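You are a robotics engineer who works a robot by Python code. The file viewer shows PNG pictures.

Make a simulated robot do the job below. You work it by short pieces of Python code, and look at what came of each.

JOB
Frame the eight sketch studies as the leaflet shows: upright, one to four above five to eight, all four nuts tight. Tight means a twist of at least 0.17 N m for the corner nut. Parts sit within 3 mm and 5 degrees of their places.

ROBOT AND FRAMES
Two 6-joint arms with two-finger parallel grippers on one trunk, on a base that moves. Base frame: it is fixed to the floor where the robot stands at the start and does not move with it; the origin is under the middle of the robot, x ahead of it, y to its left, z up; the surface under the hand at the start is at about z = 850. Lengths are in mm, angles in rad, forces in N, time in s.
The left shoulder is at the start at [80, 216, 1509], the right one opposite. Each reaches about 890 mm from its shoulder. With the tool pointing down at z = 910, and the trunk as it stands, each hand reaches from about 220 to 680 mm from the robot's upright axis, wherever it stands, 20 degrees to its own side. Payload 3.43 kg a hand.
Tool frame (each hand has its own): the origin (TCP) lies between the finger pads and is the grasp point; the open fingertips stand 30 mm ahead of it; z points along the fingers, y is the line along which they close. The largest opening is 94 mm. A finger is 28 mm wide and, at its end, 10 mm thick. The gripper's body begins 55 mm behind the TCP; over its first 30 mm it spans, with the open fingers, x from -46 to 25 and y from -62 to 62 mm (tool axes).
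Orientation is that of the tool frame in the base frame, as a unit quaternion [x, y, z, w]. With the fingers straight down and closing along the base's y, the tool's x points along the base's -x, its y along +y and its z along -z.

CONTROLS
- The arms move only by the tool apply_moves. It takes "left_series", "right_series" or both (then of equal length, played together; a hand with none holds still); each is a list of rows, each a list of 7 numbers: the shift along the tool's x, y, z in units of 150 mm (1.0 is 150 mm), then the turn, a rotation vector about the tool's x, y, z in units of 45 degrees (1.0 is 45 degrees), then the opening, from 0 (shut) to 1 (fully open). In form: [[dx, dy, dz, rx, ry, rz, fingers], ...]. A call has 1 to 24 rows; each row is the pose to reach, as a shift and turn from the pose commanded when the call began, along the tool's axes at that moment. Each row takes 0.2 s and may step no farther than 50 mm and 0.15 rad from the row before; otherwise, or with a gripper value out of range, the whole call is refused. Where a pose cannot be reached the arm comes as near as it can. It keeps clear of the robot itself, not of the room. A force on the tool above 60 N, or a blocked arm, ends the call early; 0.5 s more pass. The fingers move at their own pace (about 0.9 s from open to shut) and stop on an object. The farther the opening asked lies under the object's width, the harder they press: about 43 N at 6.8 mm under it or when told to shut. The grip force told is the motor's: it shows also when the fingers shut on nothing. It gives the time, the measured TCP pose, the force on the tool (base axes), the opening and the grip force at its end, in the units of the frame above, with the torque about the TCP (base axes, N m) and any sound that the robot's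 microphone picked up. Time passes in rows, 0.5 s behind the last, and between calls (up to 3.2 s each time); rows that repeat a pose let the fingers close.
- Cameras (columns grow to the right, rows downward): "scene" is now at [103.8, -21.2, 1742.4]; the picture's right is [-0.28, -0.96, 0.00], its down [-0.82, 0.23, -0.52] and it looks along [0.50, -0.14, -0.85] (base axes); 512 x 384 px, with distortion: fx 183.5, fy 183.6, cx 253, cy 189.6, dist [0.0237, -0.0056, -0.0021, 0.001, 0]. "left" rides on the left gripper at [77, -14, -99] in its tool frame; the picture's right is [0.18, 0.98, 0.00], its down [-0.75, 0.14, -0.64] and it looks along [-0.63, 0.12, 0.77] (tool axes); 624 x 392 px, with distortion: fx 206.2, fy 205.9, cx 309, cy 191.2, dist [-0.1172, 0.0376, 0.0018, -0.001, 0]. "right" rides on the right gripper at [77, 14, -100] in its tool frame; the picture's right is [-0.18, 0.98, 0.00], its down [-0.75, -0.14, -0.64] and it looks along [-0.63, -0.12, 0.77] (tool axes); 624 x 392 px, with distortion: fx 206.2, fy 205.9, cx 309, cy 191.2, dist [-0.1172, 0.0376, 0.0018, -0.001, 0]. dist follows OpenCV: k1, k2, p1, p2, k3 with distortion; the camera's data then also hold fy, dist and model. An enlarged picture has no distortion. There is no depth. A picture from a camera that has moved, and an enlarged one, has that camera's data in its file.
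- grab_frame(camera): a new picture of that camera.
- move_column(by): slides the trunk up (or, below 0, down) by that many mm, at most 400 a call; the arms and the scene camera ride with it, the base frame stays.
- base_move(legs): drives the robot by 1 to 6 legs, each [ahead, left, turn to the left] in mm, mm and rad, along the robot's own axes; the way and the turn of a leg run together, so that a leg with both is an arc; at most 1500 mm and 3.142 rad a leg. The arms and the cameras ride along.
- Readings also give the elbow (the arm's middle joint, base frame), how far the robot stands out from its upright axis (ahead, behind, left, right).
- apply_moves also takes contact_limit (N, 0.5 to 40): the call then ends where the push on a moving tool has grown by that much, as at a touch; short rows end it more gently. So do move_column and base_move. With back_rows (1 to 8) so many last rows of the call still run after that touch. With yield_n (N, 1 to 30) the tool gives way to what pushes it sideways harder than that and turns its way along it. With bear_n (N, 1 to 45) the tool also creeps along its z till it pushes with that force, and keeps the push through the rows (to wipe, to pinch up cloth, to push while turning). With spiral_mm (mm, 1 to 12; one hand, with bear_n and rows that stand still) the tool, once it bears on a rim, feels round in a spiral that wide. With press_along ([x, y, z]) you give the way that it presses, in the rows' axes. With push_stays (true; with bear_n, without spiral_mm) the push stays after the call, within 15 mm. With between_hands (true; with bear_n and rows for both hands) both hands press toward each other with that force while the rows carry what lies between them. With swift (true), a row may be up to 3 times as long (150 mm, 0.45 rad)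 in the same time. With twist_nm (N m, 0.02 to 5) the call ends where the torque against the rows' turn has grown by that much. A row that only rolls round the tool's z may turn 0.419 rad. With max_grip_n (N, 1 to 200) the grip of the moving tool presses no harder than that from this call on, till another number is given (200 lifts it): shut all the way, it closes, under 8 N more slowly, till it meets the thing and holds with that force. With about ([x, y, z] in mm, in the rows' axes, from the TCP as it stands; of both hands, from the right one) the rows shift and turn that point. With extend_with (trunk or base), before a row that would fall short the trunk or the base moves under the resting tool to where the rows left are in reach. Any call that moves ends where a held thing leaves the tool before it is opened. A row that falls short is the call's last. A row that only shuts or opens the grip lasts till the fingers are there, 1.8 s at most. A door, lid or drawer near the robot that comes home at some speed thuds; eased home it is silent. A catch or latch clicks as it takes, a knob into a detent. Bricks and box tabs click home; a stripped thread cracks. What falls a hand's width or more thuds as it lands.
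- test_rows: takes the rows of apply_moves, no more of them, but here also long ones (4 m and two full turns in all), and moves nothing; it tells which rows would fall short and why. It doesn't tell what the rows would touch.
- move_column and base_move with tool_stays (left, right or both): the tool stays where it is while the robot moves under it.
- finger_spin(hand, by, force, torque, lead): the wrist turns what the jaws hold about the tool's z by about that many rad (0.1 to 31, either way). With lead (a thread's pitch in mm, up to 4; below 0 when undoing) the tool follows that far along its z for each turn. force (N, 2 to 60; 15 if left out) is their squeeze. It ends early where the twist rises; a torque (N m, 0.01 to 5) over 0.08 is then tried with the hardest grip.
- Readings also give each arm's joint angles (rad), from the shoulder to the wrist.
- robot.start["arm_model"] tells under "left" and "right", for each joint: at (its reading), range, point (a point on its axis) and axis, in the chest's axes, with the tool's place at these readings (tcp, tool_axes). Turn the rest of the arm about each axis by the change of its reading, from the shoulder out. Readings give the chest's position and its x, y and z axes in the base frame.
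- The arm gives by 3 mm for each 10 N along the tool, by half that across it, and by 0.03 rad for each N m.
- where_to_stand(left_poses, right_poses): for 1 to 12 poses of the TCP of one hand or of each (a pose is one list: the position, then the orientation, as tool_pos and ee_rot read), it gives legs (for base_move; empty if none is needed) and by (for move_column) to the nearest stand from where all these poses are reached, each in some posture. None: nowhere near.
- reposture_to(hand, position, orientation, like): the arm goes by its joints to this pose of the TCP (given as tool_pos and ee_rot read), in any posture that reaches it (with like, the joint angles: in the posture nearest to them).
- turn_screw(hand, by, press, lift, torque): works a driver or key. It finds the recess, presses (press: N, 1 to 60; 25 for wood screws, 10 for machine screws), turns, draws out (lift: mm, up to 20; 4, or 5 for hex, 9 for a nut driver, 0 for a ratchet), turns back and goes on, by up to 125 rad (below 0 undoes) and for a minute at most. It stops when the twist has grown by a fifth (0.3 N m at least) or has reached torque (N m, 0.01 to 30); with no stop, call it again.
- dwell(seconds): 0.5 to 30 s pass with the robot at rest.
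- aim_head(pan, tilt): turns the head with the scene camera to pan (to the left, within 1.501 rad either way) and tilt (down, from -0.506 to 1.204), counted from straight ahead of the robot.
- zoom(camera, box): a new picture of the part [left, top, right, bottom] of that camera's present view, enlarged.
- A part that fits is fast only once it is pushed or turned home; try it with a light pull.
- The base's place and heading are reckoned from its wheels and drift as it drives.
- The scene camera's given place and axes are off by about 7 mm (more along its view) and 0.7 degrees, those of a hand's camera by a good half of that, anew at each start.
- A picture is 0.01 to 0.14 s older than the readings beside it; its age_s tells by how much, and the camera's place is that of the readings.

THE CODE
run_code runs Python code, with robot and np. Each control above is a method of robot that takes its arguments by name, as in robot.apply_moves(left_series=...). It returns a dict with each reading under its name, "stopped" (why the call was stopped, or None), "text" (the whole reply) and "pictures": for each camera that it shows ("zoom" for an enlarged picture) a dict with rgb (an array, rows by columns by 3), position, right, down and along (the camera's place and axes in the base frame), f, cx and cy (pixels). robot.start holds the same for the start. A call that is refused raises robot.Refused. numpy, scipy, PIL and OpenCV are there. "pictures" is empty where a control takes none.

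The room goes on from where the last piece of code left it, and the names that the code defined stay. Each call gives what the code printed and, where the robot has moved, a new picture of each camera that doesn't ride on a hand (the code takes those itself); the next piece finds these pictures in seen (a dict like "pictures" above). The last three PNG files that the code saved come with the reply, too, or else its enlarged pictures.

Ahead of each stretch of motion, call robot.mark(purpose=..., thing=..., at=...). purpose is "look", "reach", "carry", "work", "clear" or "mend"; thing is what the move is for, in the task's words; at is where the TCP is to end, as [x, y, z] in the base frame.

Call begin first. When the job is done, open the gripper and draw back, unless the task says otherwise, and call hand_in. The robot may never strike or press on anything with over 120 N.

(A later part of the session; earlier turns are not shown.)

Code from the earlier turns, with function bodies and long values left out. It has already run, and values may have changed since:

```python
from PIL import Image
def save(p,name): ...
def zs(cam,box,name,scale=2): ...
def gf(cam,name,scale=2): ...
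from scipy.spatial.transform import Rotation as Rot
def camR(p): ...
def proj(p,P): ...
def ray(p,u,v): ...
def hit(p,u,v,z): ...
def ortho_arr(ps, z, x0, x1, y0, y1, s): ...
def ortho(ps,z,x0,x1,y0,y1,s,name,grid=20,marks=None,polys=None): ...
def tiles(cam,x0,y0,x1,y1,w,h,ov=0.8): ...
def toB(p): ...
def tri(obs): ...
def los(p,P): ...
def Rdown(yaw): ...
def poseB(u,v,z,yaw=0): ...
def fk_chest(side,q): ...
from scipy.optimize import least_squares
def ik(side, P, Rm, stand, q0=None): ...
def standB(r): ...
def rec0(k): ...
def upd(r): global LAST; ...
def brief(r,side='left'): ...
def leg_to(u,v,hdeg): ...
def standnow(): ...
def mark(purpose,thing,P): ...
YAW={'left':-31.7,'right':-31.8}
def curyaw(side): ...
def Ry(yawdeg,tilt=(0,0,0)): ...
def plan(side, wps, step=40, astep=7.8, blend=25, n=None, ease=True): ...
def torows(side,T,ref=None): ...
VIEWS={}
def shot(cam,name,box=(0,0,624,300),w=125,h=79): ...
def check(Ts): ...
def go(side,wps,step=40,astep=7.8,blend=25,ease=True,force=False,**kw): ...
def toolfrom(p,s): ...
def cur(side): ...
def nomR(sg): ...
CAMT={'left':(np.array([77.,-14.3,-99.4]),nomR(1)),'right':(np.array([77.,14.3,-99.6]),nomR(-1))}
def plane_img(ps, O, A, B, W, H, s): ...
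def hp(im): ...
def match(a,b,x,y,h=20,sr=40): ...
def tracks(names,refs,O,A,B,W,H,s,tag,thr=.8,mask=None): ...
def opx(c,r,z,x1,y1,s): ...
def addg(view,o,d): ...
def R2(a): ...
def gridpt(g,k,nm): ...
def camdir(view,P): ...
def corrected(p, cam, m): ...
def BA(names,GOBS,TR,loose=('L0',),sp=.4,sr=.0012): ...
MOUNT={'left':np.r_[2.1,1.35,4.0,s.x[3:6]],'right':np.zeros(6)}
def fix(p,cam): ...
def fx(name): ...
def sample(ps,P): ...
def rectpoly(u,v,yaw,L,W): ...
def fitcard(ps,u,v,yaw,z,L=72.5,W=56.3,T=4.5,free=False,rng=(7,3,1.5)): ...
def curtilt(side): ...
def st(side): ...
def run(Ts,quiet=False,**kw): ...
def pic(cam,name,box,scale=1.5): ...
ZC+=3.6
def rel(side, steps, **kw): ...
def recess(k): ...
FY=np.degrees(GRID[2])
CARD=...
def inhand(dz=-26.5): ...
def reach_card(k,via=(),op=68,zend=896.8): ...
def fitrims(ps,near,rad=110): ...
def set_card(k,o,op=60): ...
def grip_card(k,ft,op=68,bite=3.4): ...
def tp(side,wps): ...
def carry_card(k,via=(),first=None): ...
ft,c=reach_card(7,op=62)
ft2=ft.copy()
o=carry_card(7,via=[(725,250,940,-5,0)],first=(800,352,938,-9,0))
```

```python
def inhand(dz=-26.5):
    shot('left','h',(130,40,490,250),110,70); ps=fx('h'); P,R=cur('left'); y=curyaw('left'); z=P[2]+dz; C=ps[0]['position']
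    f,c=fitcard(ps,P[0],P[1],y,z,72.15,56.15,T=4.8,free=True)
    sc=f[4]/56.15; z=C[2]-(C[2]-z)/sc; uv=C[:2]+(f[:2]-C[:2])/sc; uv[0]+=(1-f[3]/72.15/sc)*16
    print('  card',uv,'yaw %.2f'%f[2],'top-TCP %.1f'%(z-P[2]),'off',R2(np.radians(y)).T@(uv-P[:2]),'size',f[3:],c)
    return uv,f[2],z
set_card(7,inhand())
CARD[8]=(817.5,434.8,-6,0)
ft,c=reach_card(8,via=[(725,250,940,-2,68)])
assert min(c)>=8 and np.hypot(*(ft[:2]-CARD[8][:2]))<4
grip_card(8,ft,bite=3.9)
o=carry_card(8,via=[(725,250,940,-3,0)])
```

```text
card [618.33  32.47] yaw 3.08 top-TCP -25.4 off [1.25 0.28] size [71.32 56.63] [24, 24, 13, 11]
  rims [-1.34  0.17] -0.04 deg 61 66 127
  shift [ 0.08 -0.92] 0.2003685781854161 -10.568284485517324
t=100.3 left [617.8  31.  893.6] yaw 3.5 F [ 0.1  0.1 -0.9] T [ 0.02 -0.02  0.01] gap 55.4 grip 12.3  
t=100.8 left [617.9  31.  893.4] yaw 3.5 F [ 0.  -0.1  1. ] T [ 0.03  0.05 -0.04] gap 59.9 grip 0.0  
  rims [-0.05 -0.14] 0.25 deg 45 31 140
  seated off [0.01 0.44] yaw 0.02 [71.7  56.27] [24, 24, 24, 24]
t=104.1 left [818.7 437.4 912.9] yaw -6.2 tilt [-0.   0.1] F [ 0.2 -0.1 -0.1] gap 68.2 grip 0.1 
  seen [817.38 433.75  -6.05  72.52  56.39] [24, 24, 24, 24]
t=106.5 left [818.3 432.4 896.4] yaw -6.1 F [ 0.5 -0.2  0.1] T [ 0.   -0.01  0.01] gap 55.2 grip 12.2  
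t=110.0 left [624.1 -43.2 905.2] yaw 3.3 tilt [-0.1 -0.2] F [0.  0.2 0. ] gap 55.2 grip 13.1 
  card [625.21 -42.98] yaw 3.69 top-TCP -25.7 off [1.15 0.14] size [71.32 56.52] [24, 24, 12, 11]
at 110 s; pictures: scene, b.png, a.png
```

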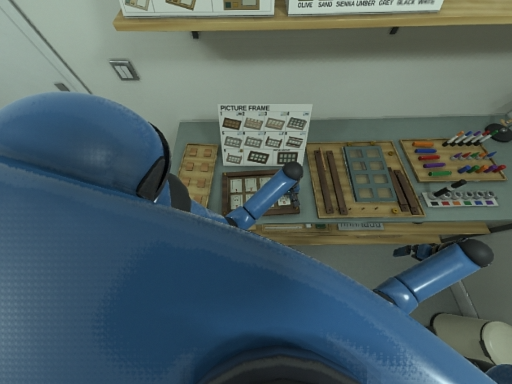

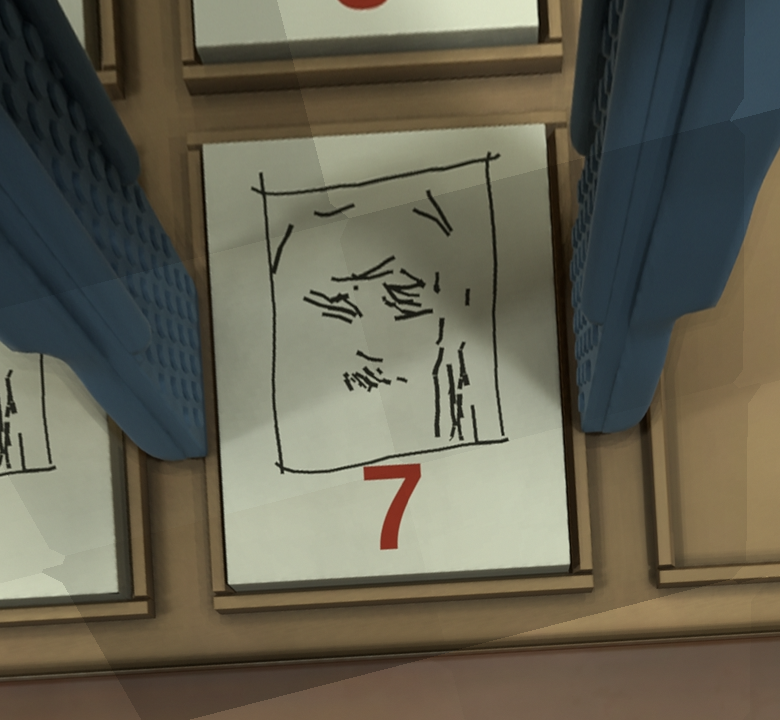

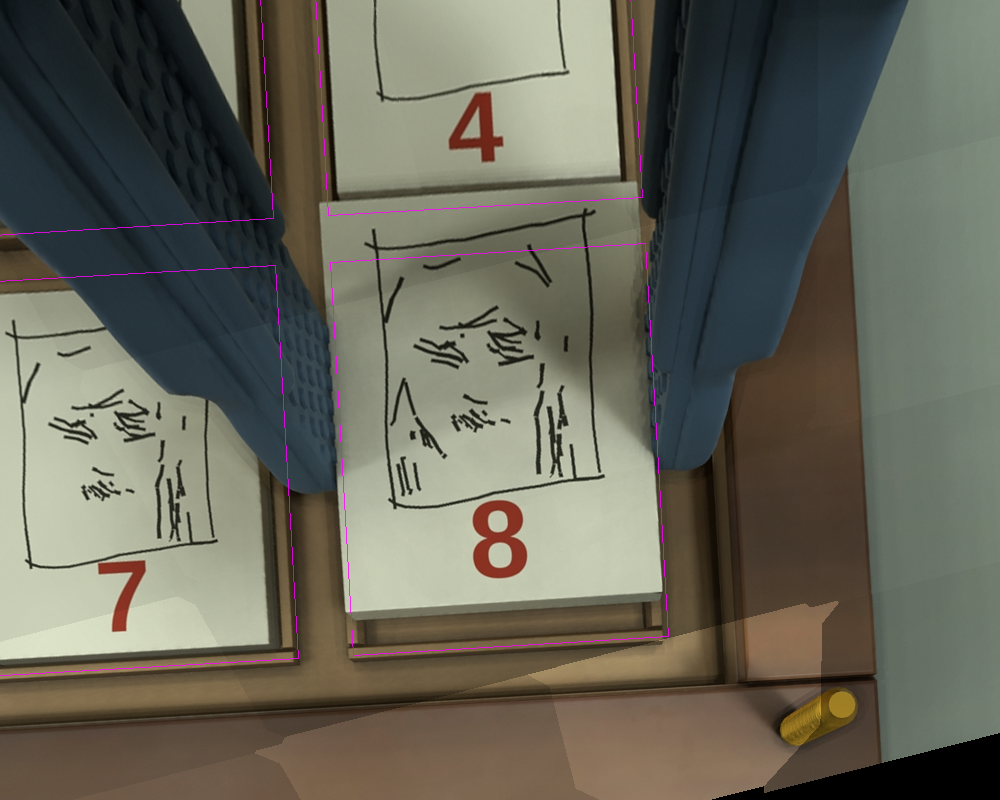

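```python
VIEWS['h8']=VIEWS['h']
set_card(8,o)
shot('left','L8',(0,0,624,300))
ortho(fx('L2'),868,580,1000,-660,-340,3,'a.png')
ortho(fx('L8'),868,580,1000,-660,-340,3,'c.png')
```

```text
rims [-0.65  0.99] 0.00 deg 32 44 76
  shift [-1.8   1.48] -0.3567953007622764 -12.528451792323267
t=111.4 left [622.2 -42.  893.7] yaw 3.2 F [-0.4 -0.5  1.8] T [0.02 0.02 0.01] gap 55.2 grip 12.3  
t=112.2 left [622.3 -42.2 893.7] yaw 3.3 F [-0.8 -0.5  0.2] T [ 0.06  0.06 -0.02] gap 60.2 grip 0.3  
  rims [-0.34  0.43] 0.02 deg 28 32 86
  seated off [0.5  0.06] yaw -0.11 [71.9  56.45] [24, 24, 24, 24]
at 112 s; pictures: scene, b.png, a.png, c.png
```

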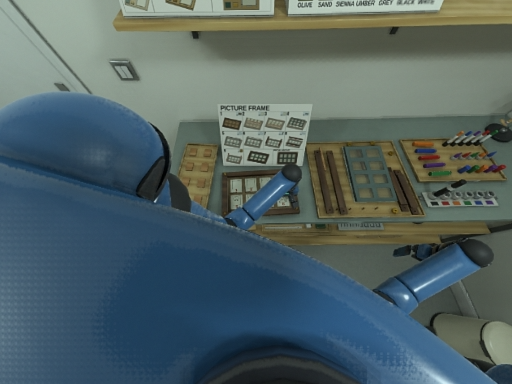

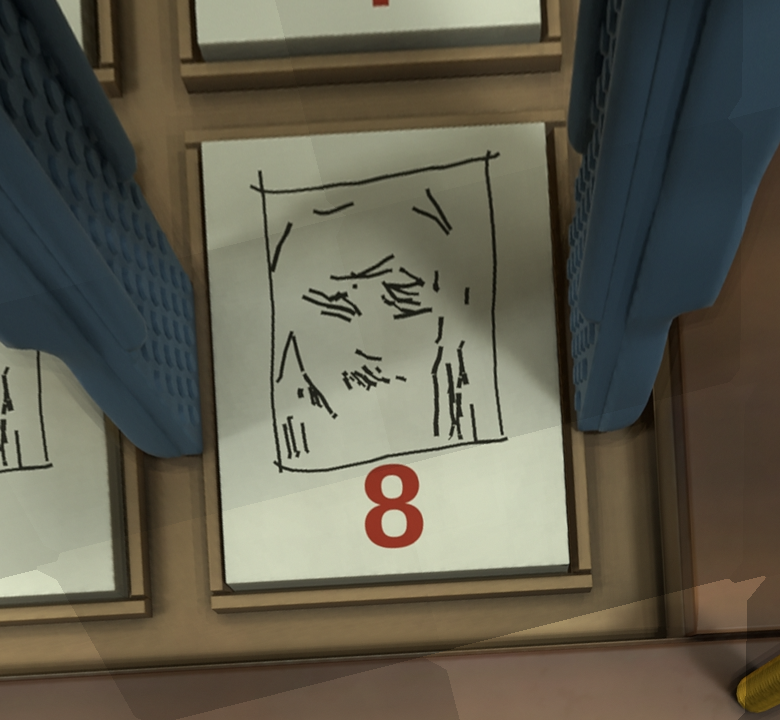

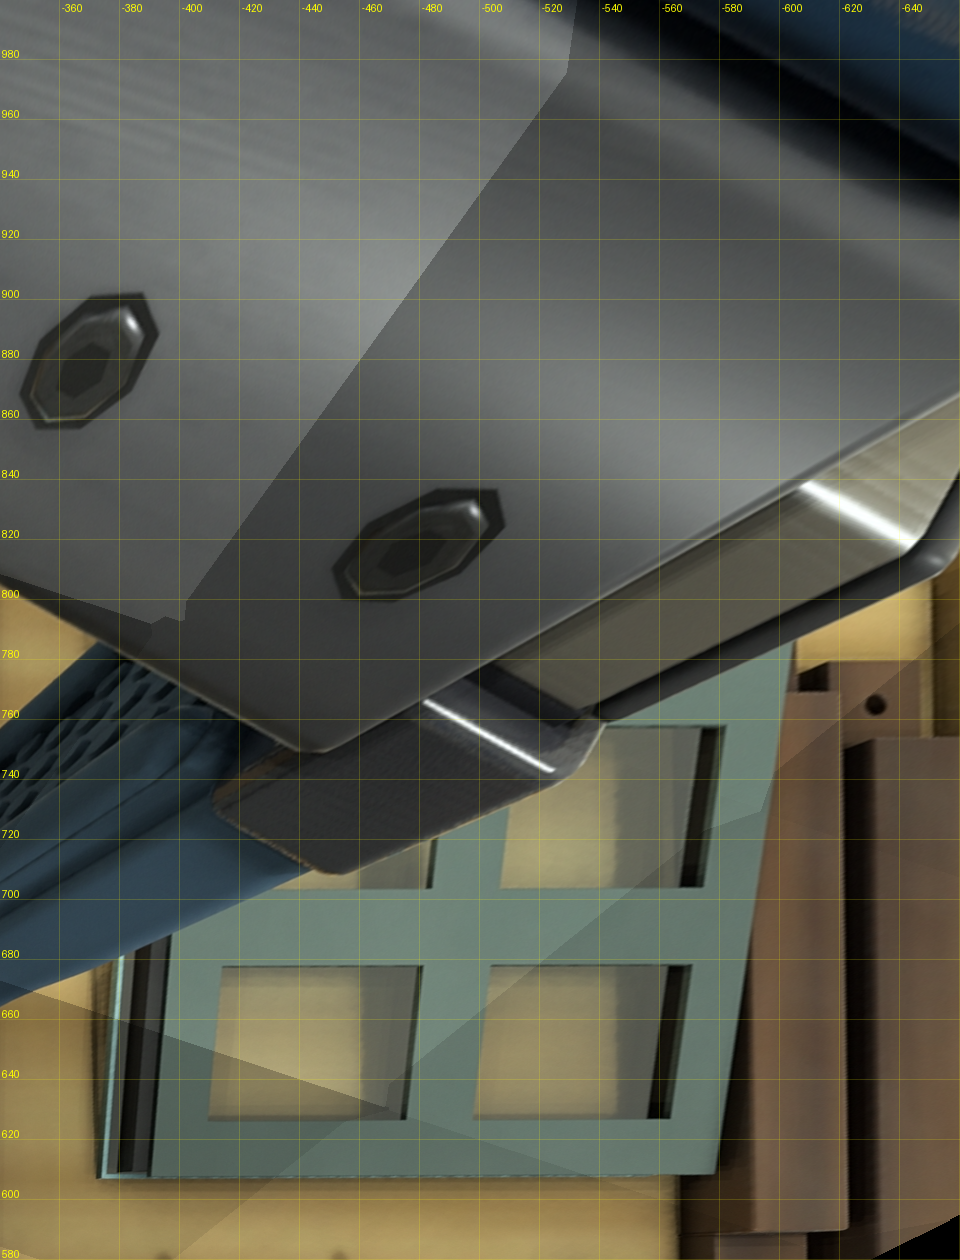

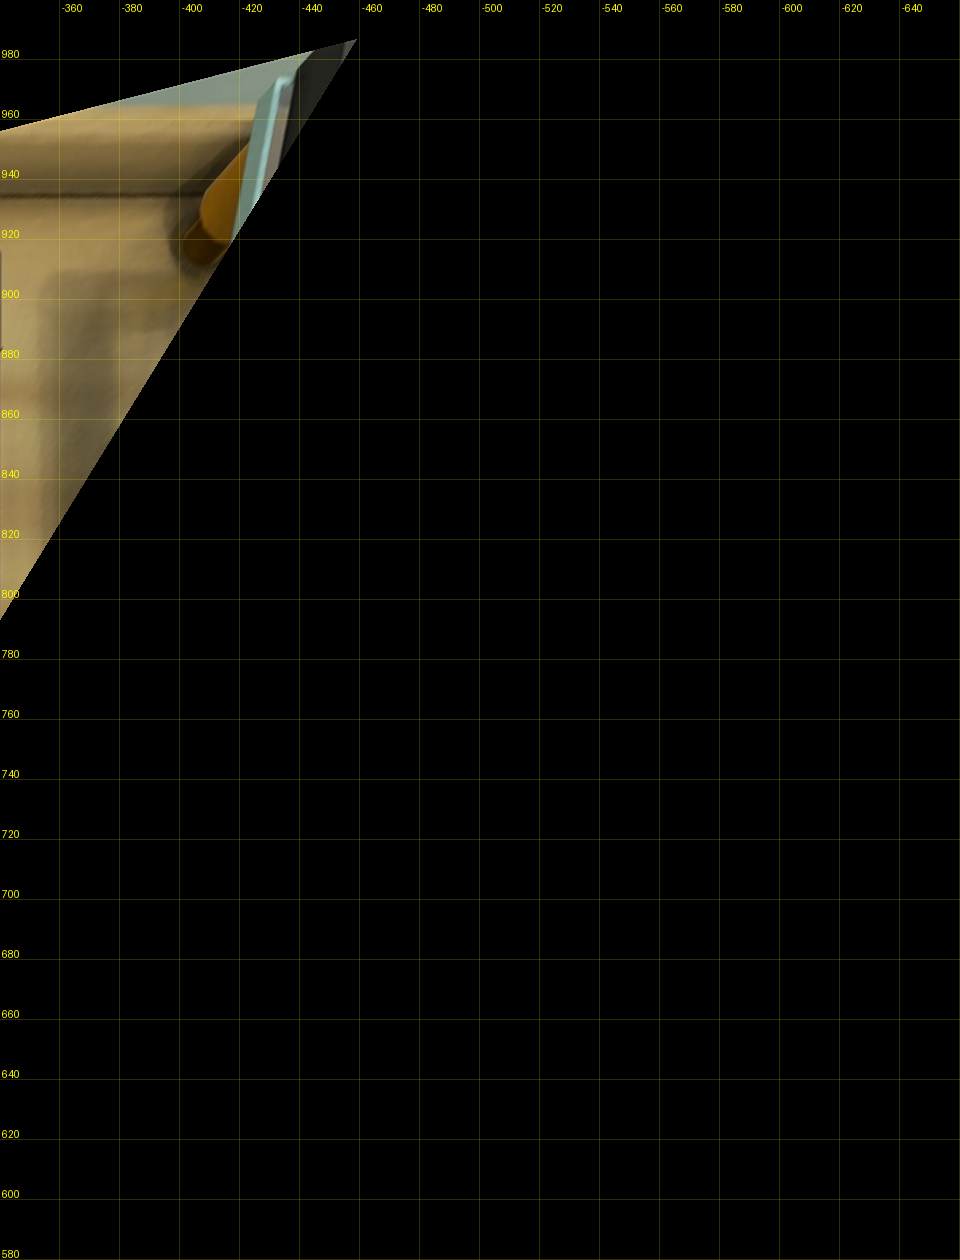

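```python
shot('right','R1',(0,0,624,392))
gf('right','a.png')
zs('left',[0,100,160,260],'b.png',2)
ortho(VIEWS['R1']['ps'],868,540,1000,-700,-300,2.5,'c.png')
```

```text
at 112 s; pictures: a.png, b.png, c.png
```

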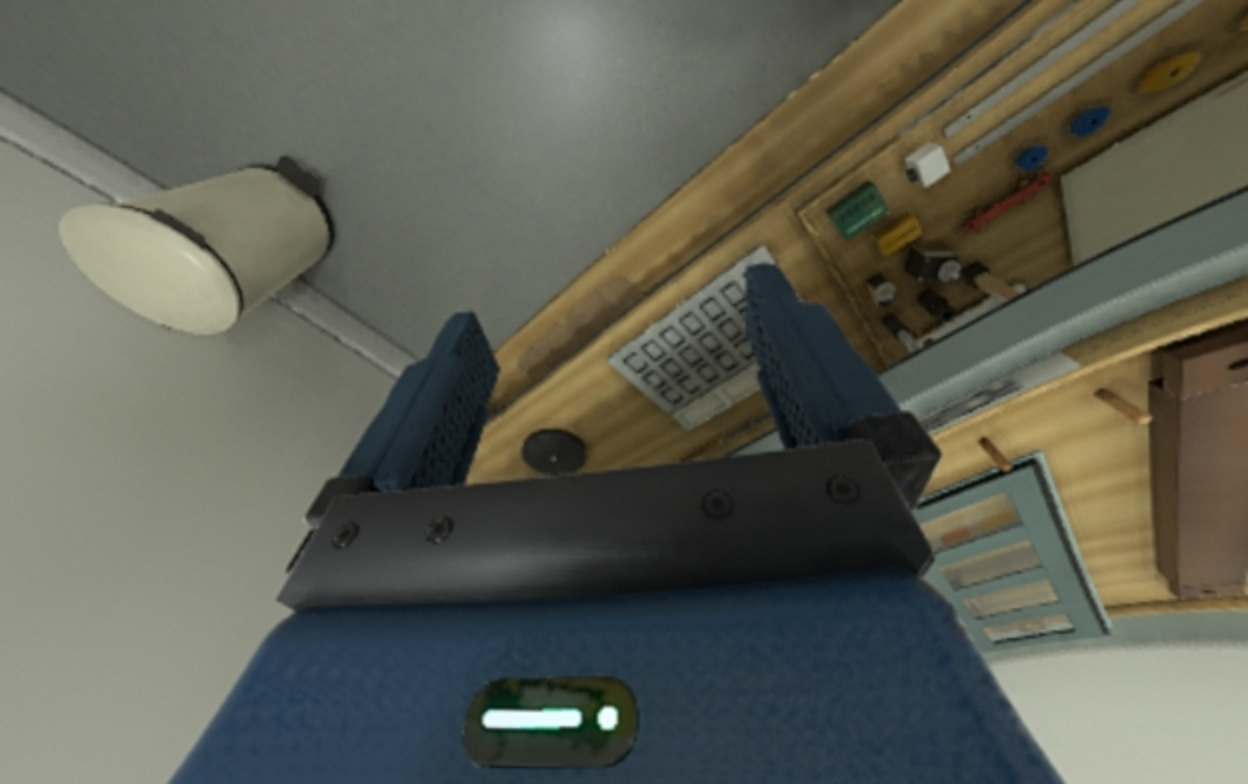

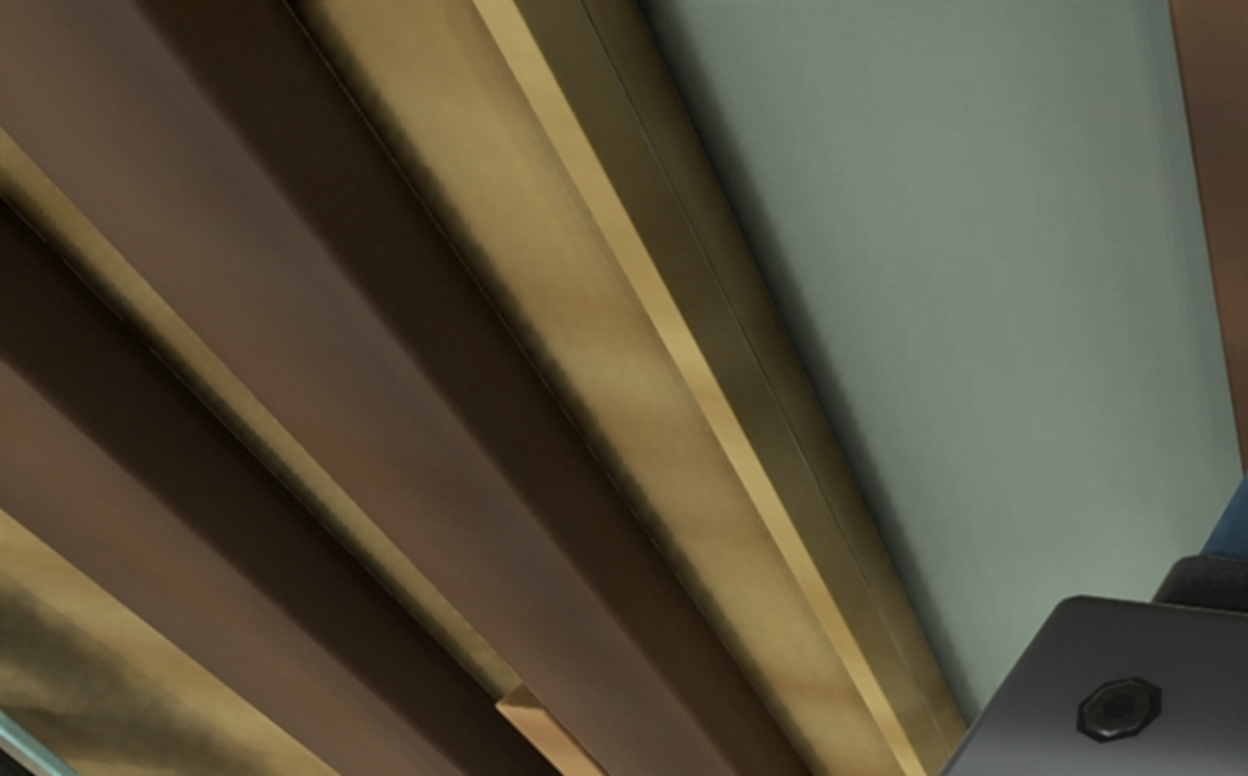

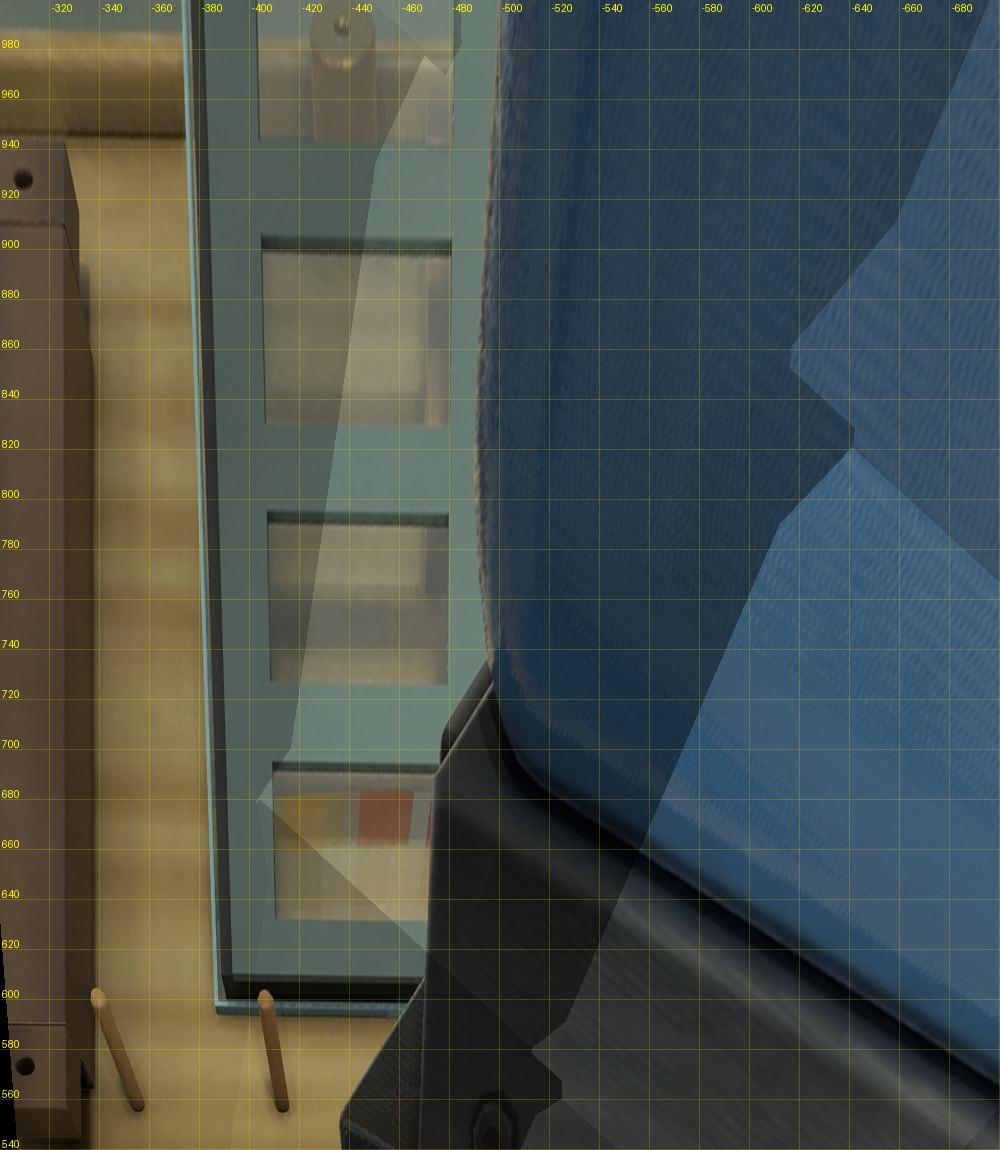

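```python
def go2(wl,wr,step=40,astep=7.8,blend=20,force=False,**kw):
    n=max(len(plan('left',wl,step,astep,blend)),len(plan('right',wr,step,astep,blend)))
    Ts={'left':plan('left',wl,step,astep,blend,n=n),'right':plan('right',wr,step,astep,blend,n=n)}
    t=check(Ts)
    if t!='every row is in reach' and not force: raise RuntimeError(t)
    return run(Ts,**kw)
def carried(P,yaw,stand_new):
    # pose now that will be (P,yaw) after driving to stand_new (u,v,deg)
    s=standnow(); d=R2(-np.radians(stand_new[2]))@(np.array(P[:2])-stand_new[:2])
    return (*(np.array(s[:2])+R2(s[2])@d),P[2],yaw-stand_new[2]+np.degrees(s[2]))
SBd=(190,-20,22)
wl=carried((630,310,968),0,SBd); wr=carried((665,-470,985),0,SBd); print(wl,wr)
stB=(190,-20,np.radians(22),1430)
for P,y in (((665,-470,985),0),((720,-470,905),0),((757,-380,900),0),((661,71,950),93),((570,71,905),93),((750,71,905),93),((652,235,900),3),((665,-628,890),0)):
    q,e,el=ik('right',P,Ry(y),stB); print(P,y,round(e,1),q,el)
P,R=cur('left')
mark('clear','sketch study 8',wl[:3])
go2([(P[0],P[1],925,3.3,60),(*wl,0)],[(*wr,50)])
```

```text
(np.float64(713.1959488406549), np.float64(-52.87094272348361), 968, np.float64(-53.955496995858326)) (np.float64(103.11346113489904), np.float64(-540.1330469289679), 985, np.float64(-53.955496995858326))
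(665, -470, 985) 0 1.4 [ 1.1   0.24  0.    1.77 -0.   -2.01 -0.72] [ 436.36 -270.07 1086.9 ]
(720, -470, 905) 0 0.0 [ 1.02  0.32  0.    1.41 -0.   -1.73 -0.64] [ 463.97 -278.94 1097.74]
(757, -380, 900) 0 0.0 [ 0.82  0.28  0.    1.45 -0.   -1.73 -0.43] [ 466.92 -246.27 1091.74]
(661, 71, 950) 93 0.0 [-0.31  0.17  0.    1.75  0.   -1.92 -0.93] [ 421.27 -126.68 1079.77]
(570, 71, 905) 93 0.0 [-0.47 -0.02  0.    1.85  0.   -1.82 -0.76] [ 362.9  -168.73 1067.02]
(750, 71, 905) 93 0.0 [-0.19  0.36  0.    1.34  0.   -1.71 -1.05] [ 481.2  -101.98 1104.19]
(652, 235, 900) 3 0.0 [-0.56  0.5   0.    1.11  0.   -1.61  0.89] [ 465.14  -23.29 1129.57]
(665, -628, 890) 0 0.0 [ 1.32  0.57  0.    0.96 -0.   -1.53 -0.94] [ 478.66 -373.13 1145.27]
t=115.8 left [713.5 -54.9 967.8] yaw -54.4 tilt [-0.1  0.1] F [ 0.1 -0.4 -0.1] gap 12.8 grip 0.2 
t=115.8 right [ 103.1 -541.5  982.6] yaw -53.8 tilt [-0.1  0.2] F [ 0.8 -0.1 -0.7] gap 50.1 grip 0.0
at 116 s; pictures: scene
```

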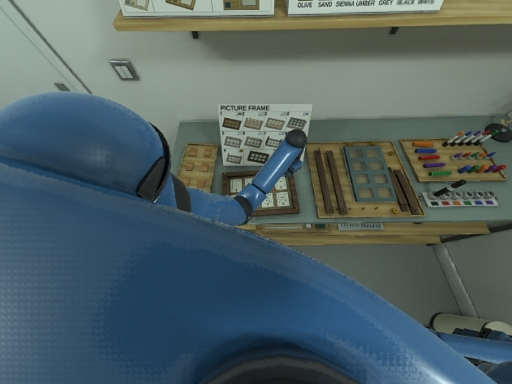

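```python
def drive(u,v,h,**kw):
    h0=np.degrees(standnow()[2]); r=upd(robot.base_move(legs=[leg_to(u,v,h)],**kw))
    dh=np.degrees(standnow()[2])-h0
    for s_ in YAW:
        if kw.get('tool_stays') not in (s_,'both'): YAW[s_]+=dh
        YAW[s_]=curyaw(s_)
    extra=[l for l in r['text'].split('\n') if not any(l.startswith(x) for x in ('time','left_','right_','trunk','robot x','stands','chest','head','left joints allow','right joints allow'))]
    s_=standnow(); print('stand %.1f %.1f %.1f'%(s_[0],s_[1],np.degrees(s_[2])),r['stopped'],extra); st('left'); st('right'); return r
mark('reach','mat',[720,-470,905])
drive(*SBd)
upd(robot.aim_head(pan=-0.45,tilt=1.1))
shot('right','R2',(0,0,624,300)); shot('left','L9',(0,0,624,300))
ortho(fx('R2'),872,560,960,-680,-220,2.8,'a.png')
ortho(fx('L9'),865,520,820,-120,320,3,'b.png',polys=[rectpoly(*recess(j),FY,72,56) for j in range(1,9)])
```

```text
stand 192.2 -23.7 22.9 None []
left at [625.37 313.59 969.21] yaw 0.55 tilt [-0.19 -0.05  0.  ]
right at [ 671.16 -466.38  983.61] yaw 1.00 tilt [-0.27  0.04 -0.  ]
at 121 s; pictures: scene, a.png, b.png
```

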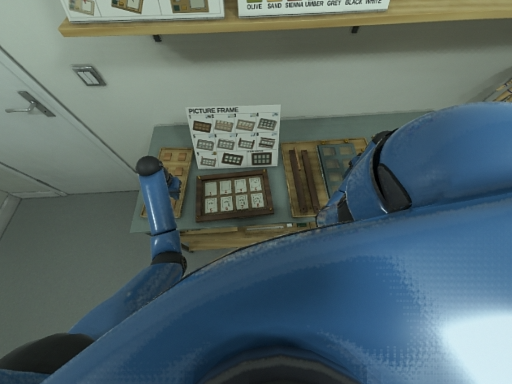

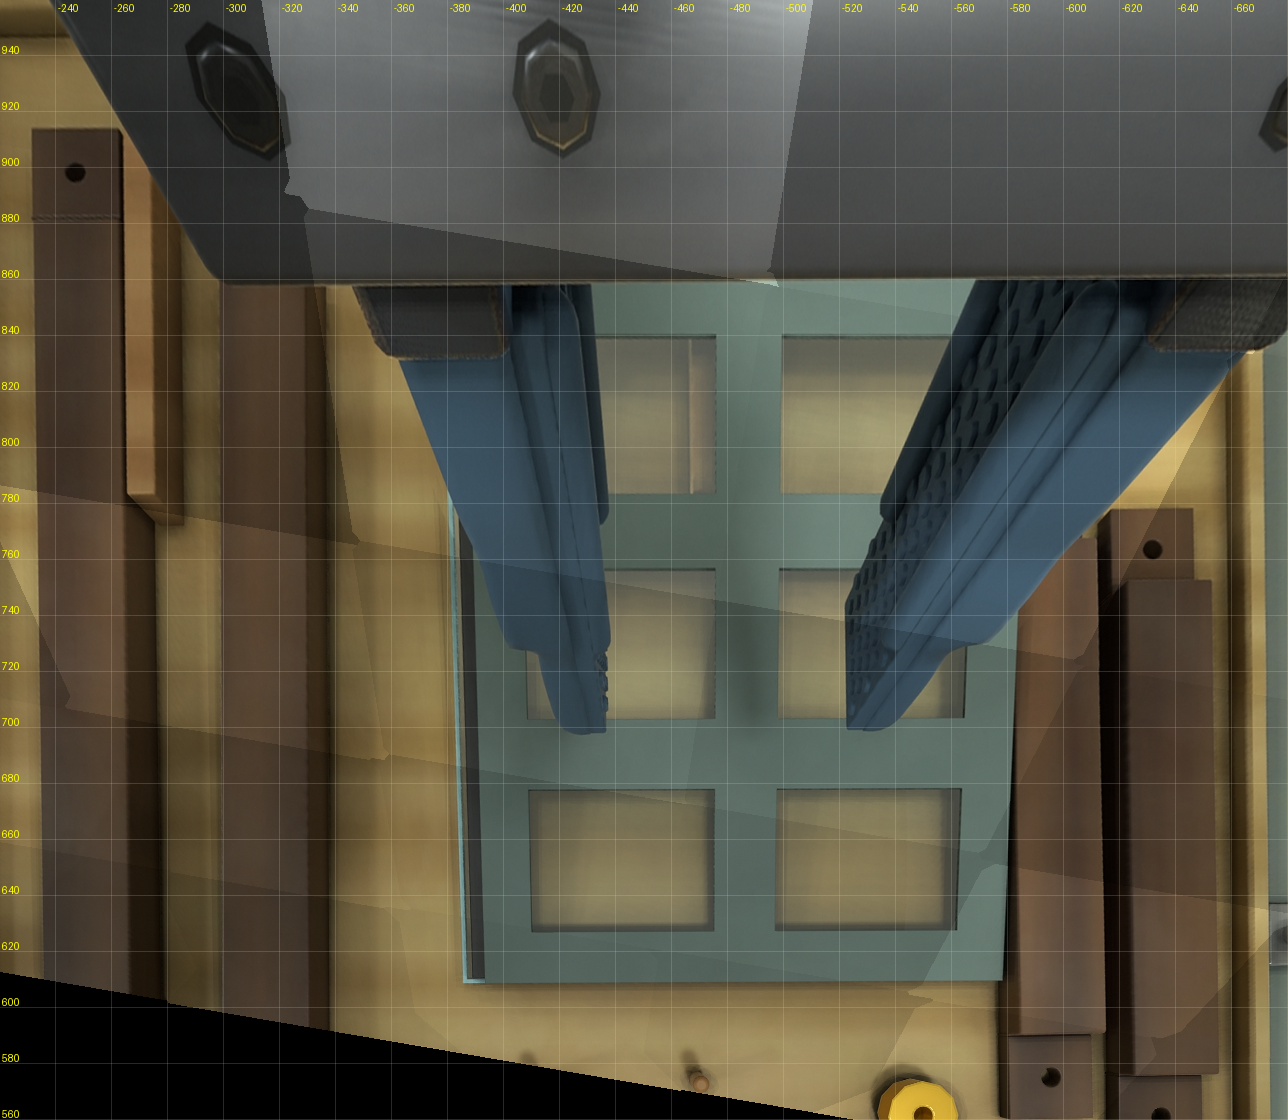

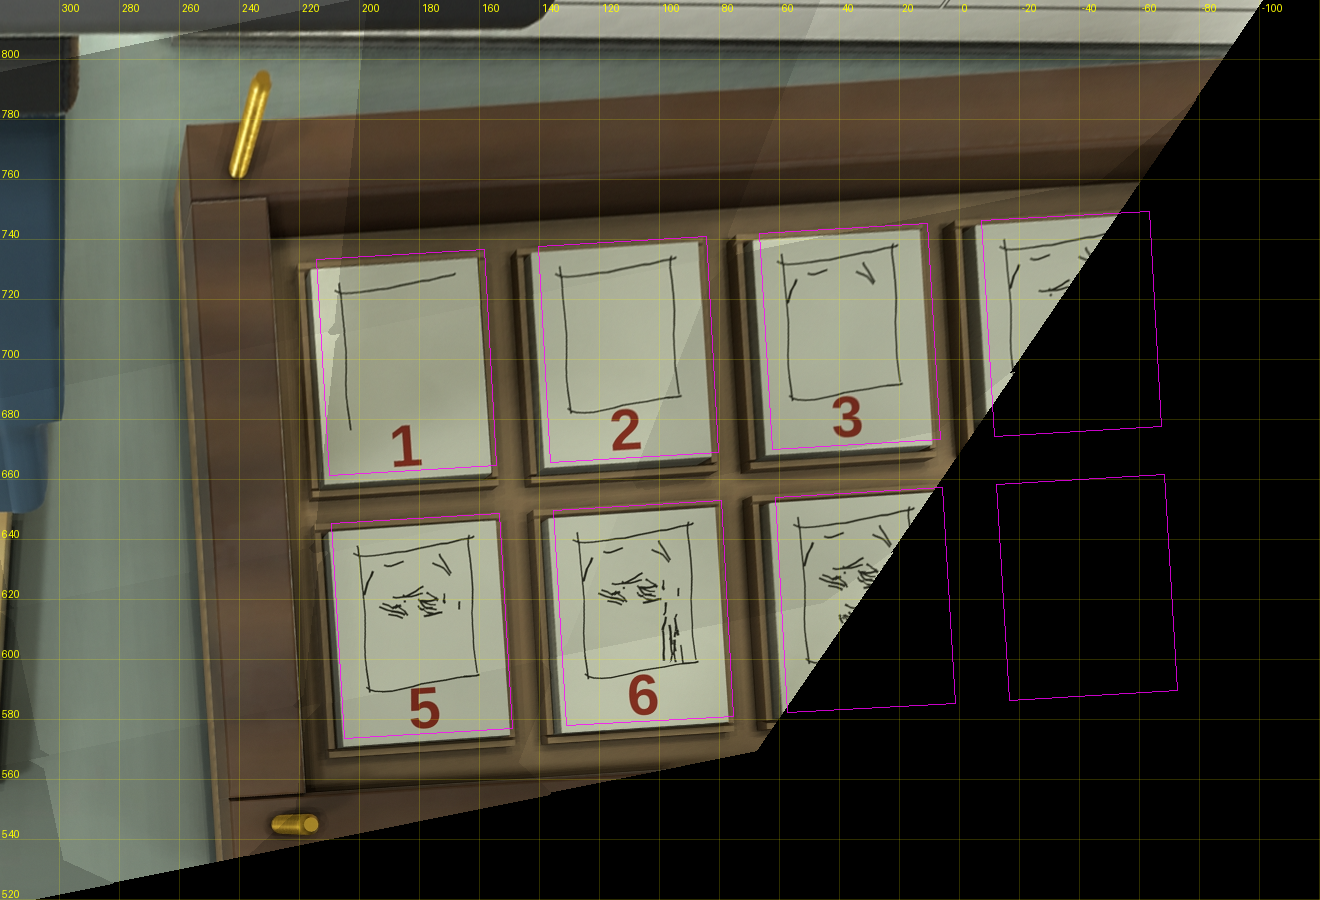

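```python
def toolview(p,cam,use=True):
    q=dict(p); m=MOUNT[cam] if use else np.zeros(6)
    q['position']=CAMT[cam][0]+m[:3]; R=Rot.from_rotvec(m[3:]).as_matrix()@CAMT[cam][1]; q['right'],q['down'],q['along']=R.T; return q
def tv(name,use=True): return [toolview(p,VIEWS[name]['cam'],use) for p in VIEWS[name]['ps']]
# rail face, seen on the plane x=25 ; fingertips on the plane z=30
rows=[]
for n in ('L3','R0'):
    rows.append(plane_img(tv(n),np.array([25.,-70,-48]),np.array([0,1.,0]),np.array([0,0,-1.]),1400,300,10))
Image.fromarray(np.vstack(rows)).save('a.png')
rows=[]
for n in ('L3','R0','R2'):
    rows.append(plane_img(tv(n),np.array([20.,-70,30]),np.array([0,1.,0]),np.array([-1.,0,0]),1400,400,10))
Image.fromarray(np.vstack(rows)).save('b.png')
print(VIEWS['R2']['gap'])
```

```text
50.1
at 121 s; pictures: a.png, b.png
```

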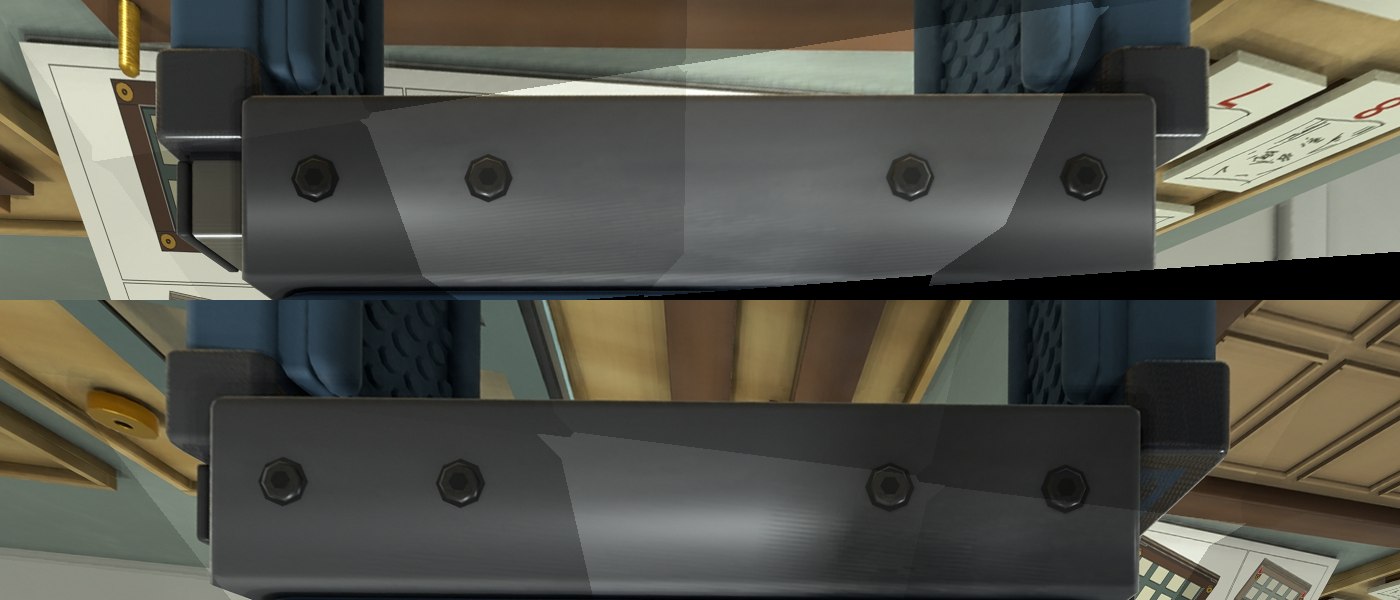

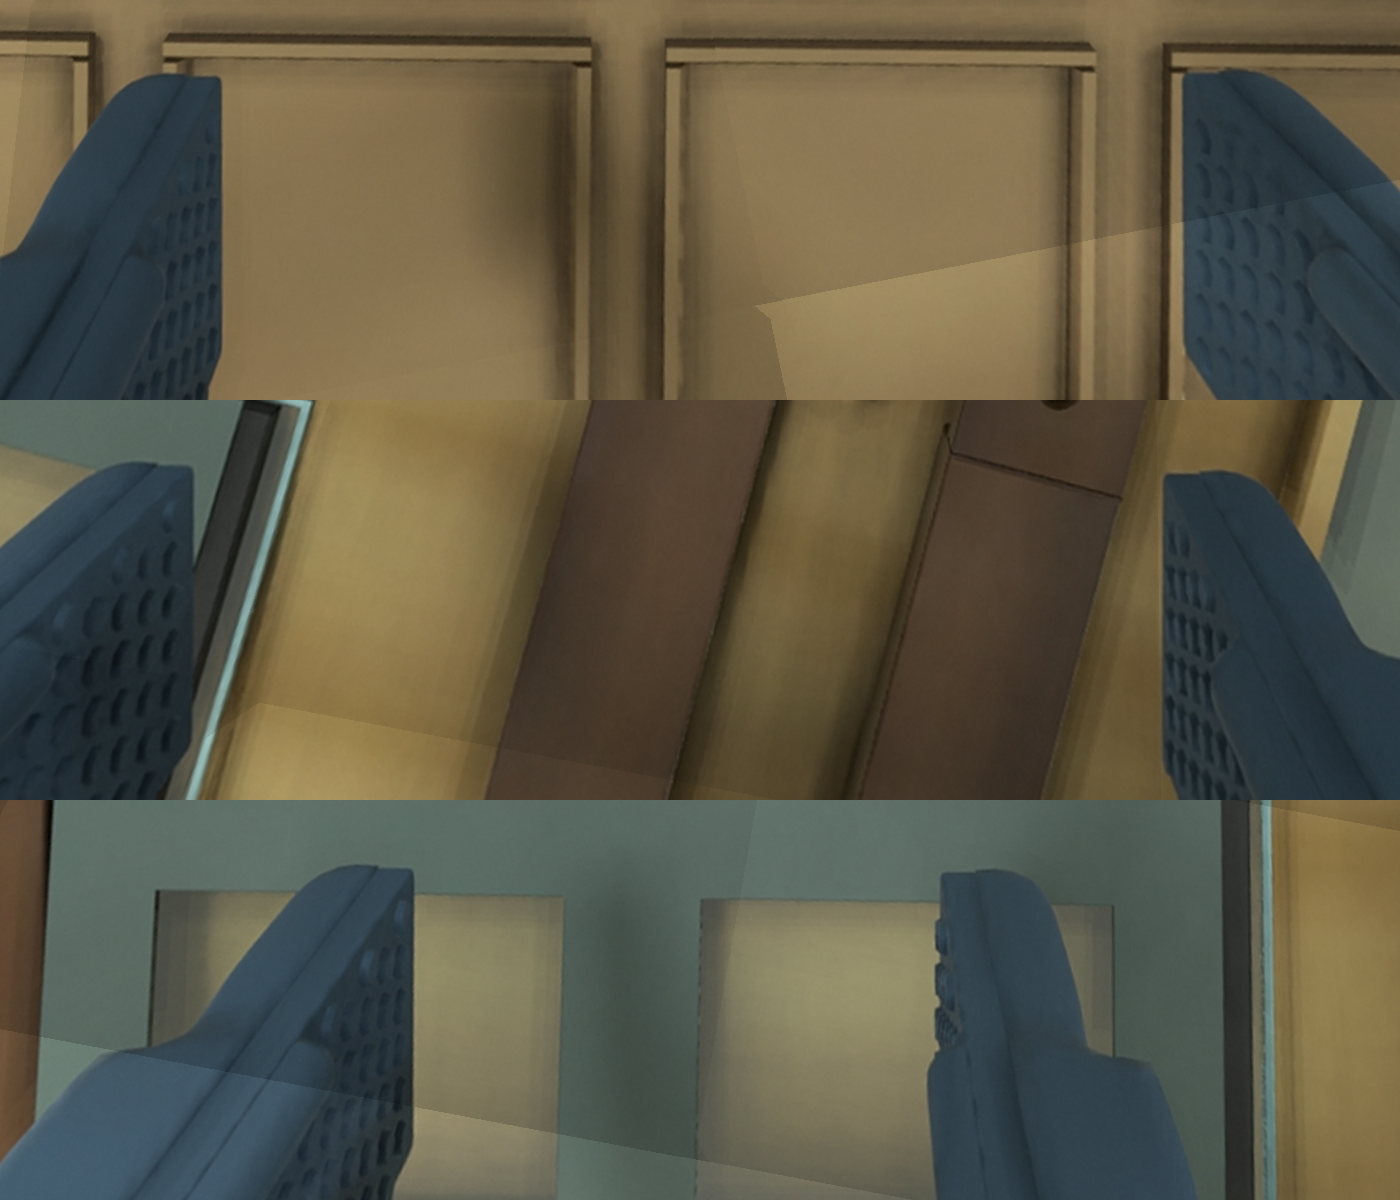

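```python
pa=lambda c,r:np.array([25.,-70+c/10,-48-r/10]); pb=lambda c,r:np.array([20-r/10,-70+c/10,30.])
Lp=[pa(315,178),pa(488,178),pa(910,176),pa(1084,176),pa(245,97),pa(1153,96),pb(221,77),pb(221,355),pb(1183,74),pb(221+220,77),pb(221+220,355),pb(1183-220,74)]
Rp=[pa(283,181),pa(460,183),pa(890,187),pa(1065,189),pa(213,98),pa(1138,107),pb(192,67),pb(191,345),pb(1164,74),pb(413,69),pb(413,347),pb(941,73)]
d0=[CAMT['right'][1].T@(p-CAMT['right'][0]) for p in Rp]; d0=[d/np.linalg.norm(d) for d in d0]
def f(m):
    R=Rot.from_rotvec(m[3:]).as_matrix()@CAMT['right'][1]; o=CAMT['right'][0]+m[:3]
    return np.concatenate([((X-o)/np.linalg.norm(X-o)-R@d)/.001 for X,d in zip(Lp,d0)])
so=least_squares(f,np.zeros(6),x_scale=[1,1,1,.01,.01,.01]); print(so.x[:3],np.degrees(so.x[3:]),np.abs(so.fun).max(),np.sqrt(np.diag(np.linalg.inv(so.jac.T@so.jac)))*[1,1,1,57,57,57])
MOUNT['right']=so.x.copy()
ortho(fx('R2'),872,590,860,-640,-360,4.5,'a.png',grid=0)
print(fx('R2')[0]['position'])
```

```text
[-0.36  1.25  1.49] [ 0.02 -0.24 -0.76] 3.7838433252034287 [0.08 0.1  0.06 0.04 0.05 0.07]
[ 594.57 -451.84 1081.61]
at 121 s; pictures: a.png
```

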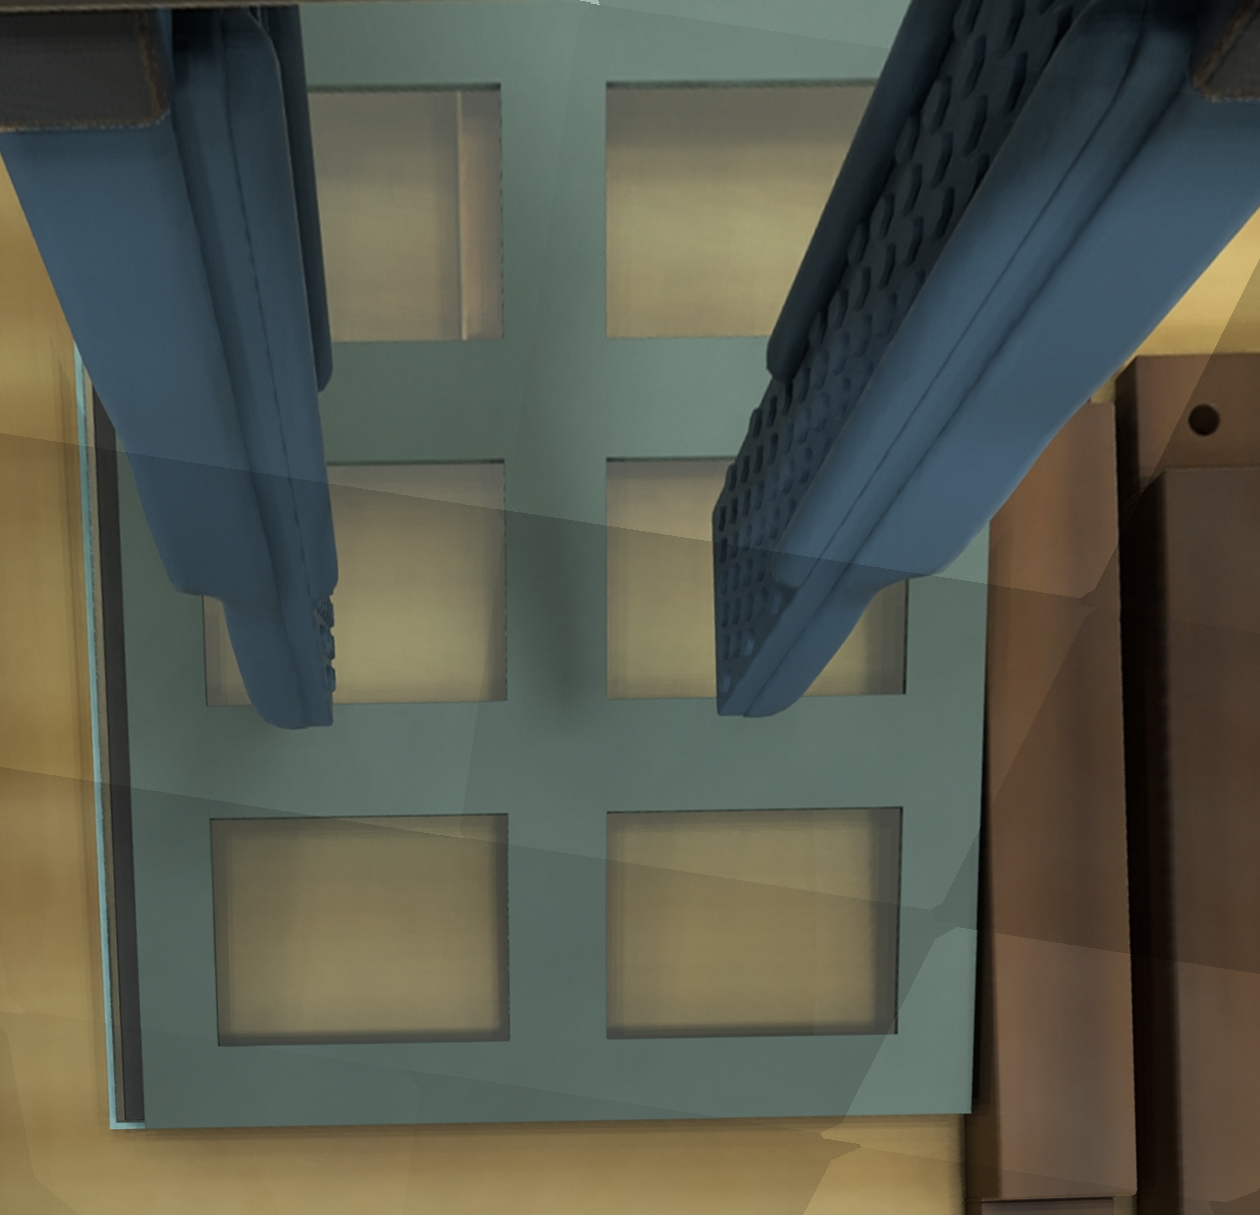

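```python
C=fx('R2')[0]['position']; o_=(872,860,-360,4.5)
W_=[(0,1,-1,1,218,1046),(0,1,-1,-1,510,1041),(0,1,1,1,209,819),(0,1,1,-1,509,813),(0,-1,-1,1,607,1039),(0,-1,-1,-1,897,1034),(0,-1,1,1,607,812),(0,-1,1,-1,903,806),
    (1,1,-1,1,206,706),(1,1,-1,-1,507,701),(1,1,1,-1,505,459),(1,-1,-1,1,607,699),(1,-1,-1,-1,907,694),(1,-1,1,1,607,457),(2,1,-1,-1,503,339),(2,1,1,-1,501,83),(2,-1,-1,1,607,338),(2,-1,1,1,606,81)]
def f(x):
    R=Rot.from_rotvec(x[3:6]).as_matrix(); r=[]
    L=[((i-1.5)*74+a*x[6]/2,j*44+b*x[7]/2,c,r_) for i,j,a,b,c,r_ in W_]+[(-x[8]/2,x[9]/2,145,1128),(-x[8]/2,-x[9]/2,971,1113)]
    for a,b,c,r_ in L:
        X=x[:3]+R@[a,b,0]; Y=C+(X-C)*(872-C[2])/(X[2]-C[2]); r+=list((Y-opx(c,r_,*o_))[:2])
    return np.array(r)
so=least_squares(f,[760,-480,878,0,-.08,0,50,66,308,186]); MAT=so.x
print(MAT[:3],np.degrees(MAT[3:6]),MAT[6:],np.abs(so.fun).max())
Rm=Rot.from_rotvec(MAT[3:6]).as_matrix()
for a,b in ((-1,1),(-1,-1),(1,1),(1,-1)): print(MAT[:3]+Rm@[a*MAT[8]/2,b*MAT[9]/2,0])
# frame walls in the earlier views
ortho(fx('L4'),873,520,790,200,280,4.5,'a.png',grid=10)
ortho(fx('h8'),873,550,700,-130,-50,8,'b.png',grid=10)
ortho(fx('L3'),873,530,820,-130,270,3.4,'c.png',grid=20)
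```

```text
[ 764.9  -482.36  879.56] [ 0.32 -4.83  1.06] [ 49.99  66.04 308.31 188.49] 0.23465060563427187
[ 609.55 -390.95  867.  ]
[ 613.08 -579.4   866.12]
[ 916.72 -385.33  893.  ]
[ 920.24 -573.78  892.11]
at 121 s; pictures: a.png, b.png, c.png
```

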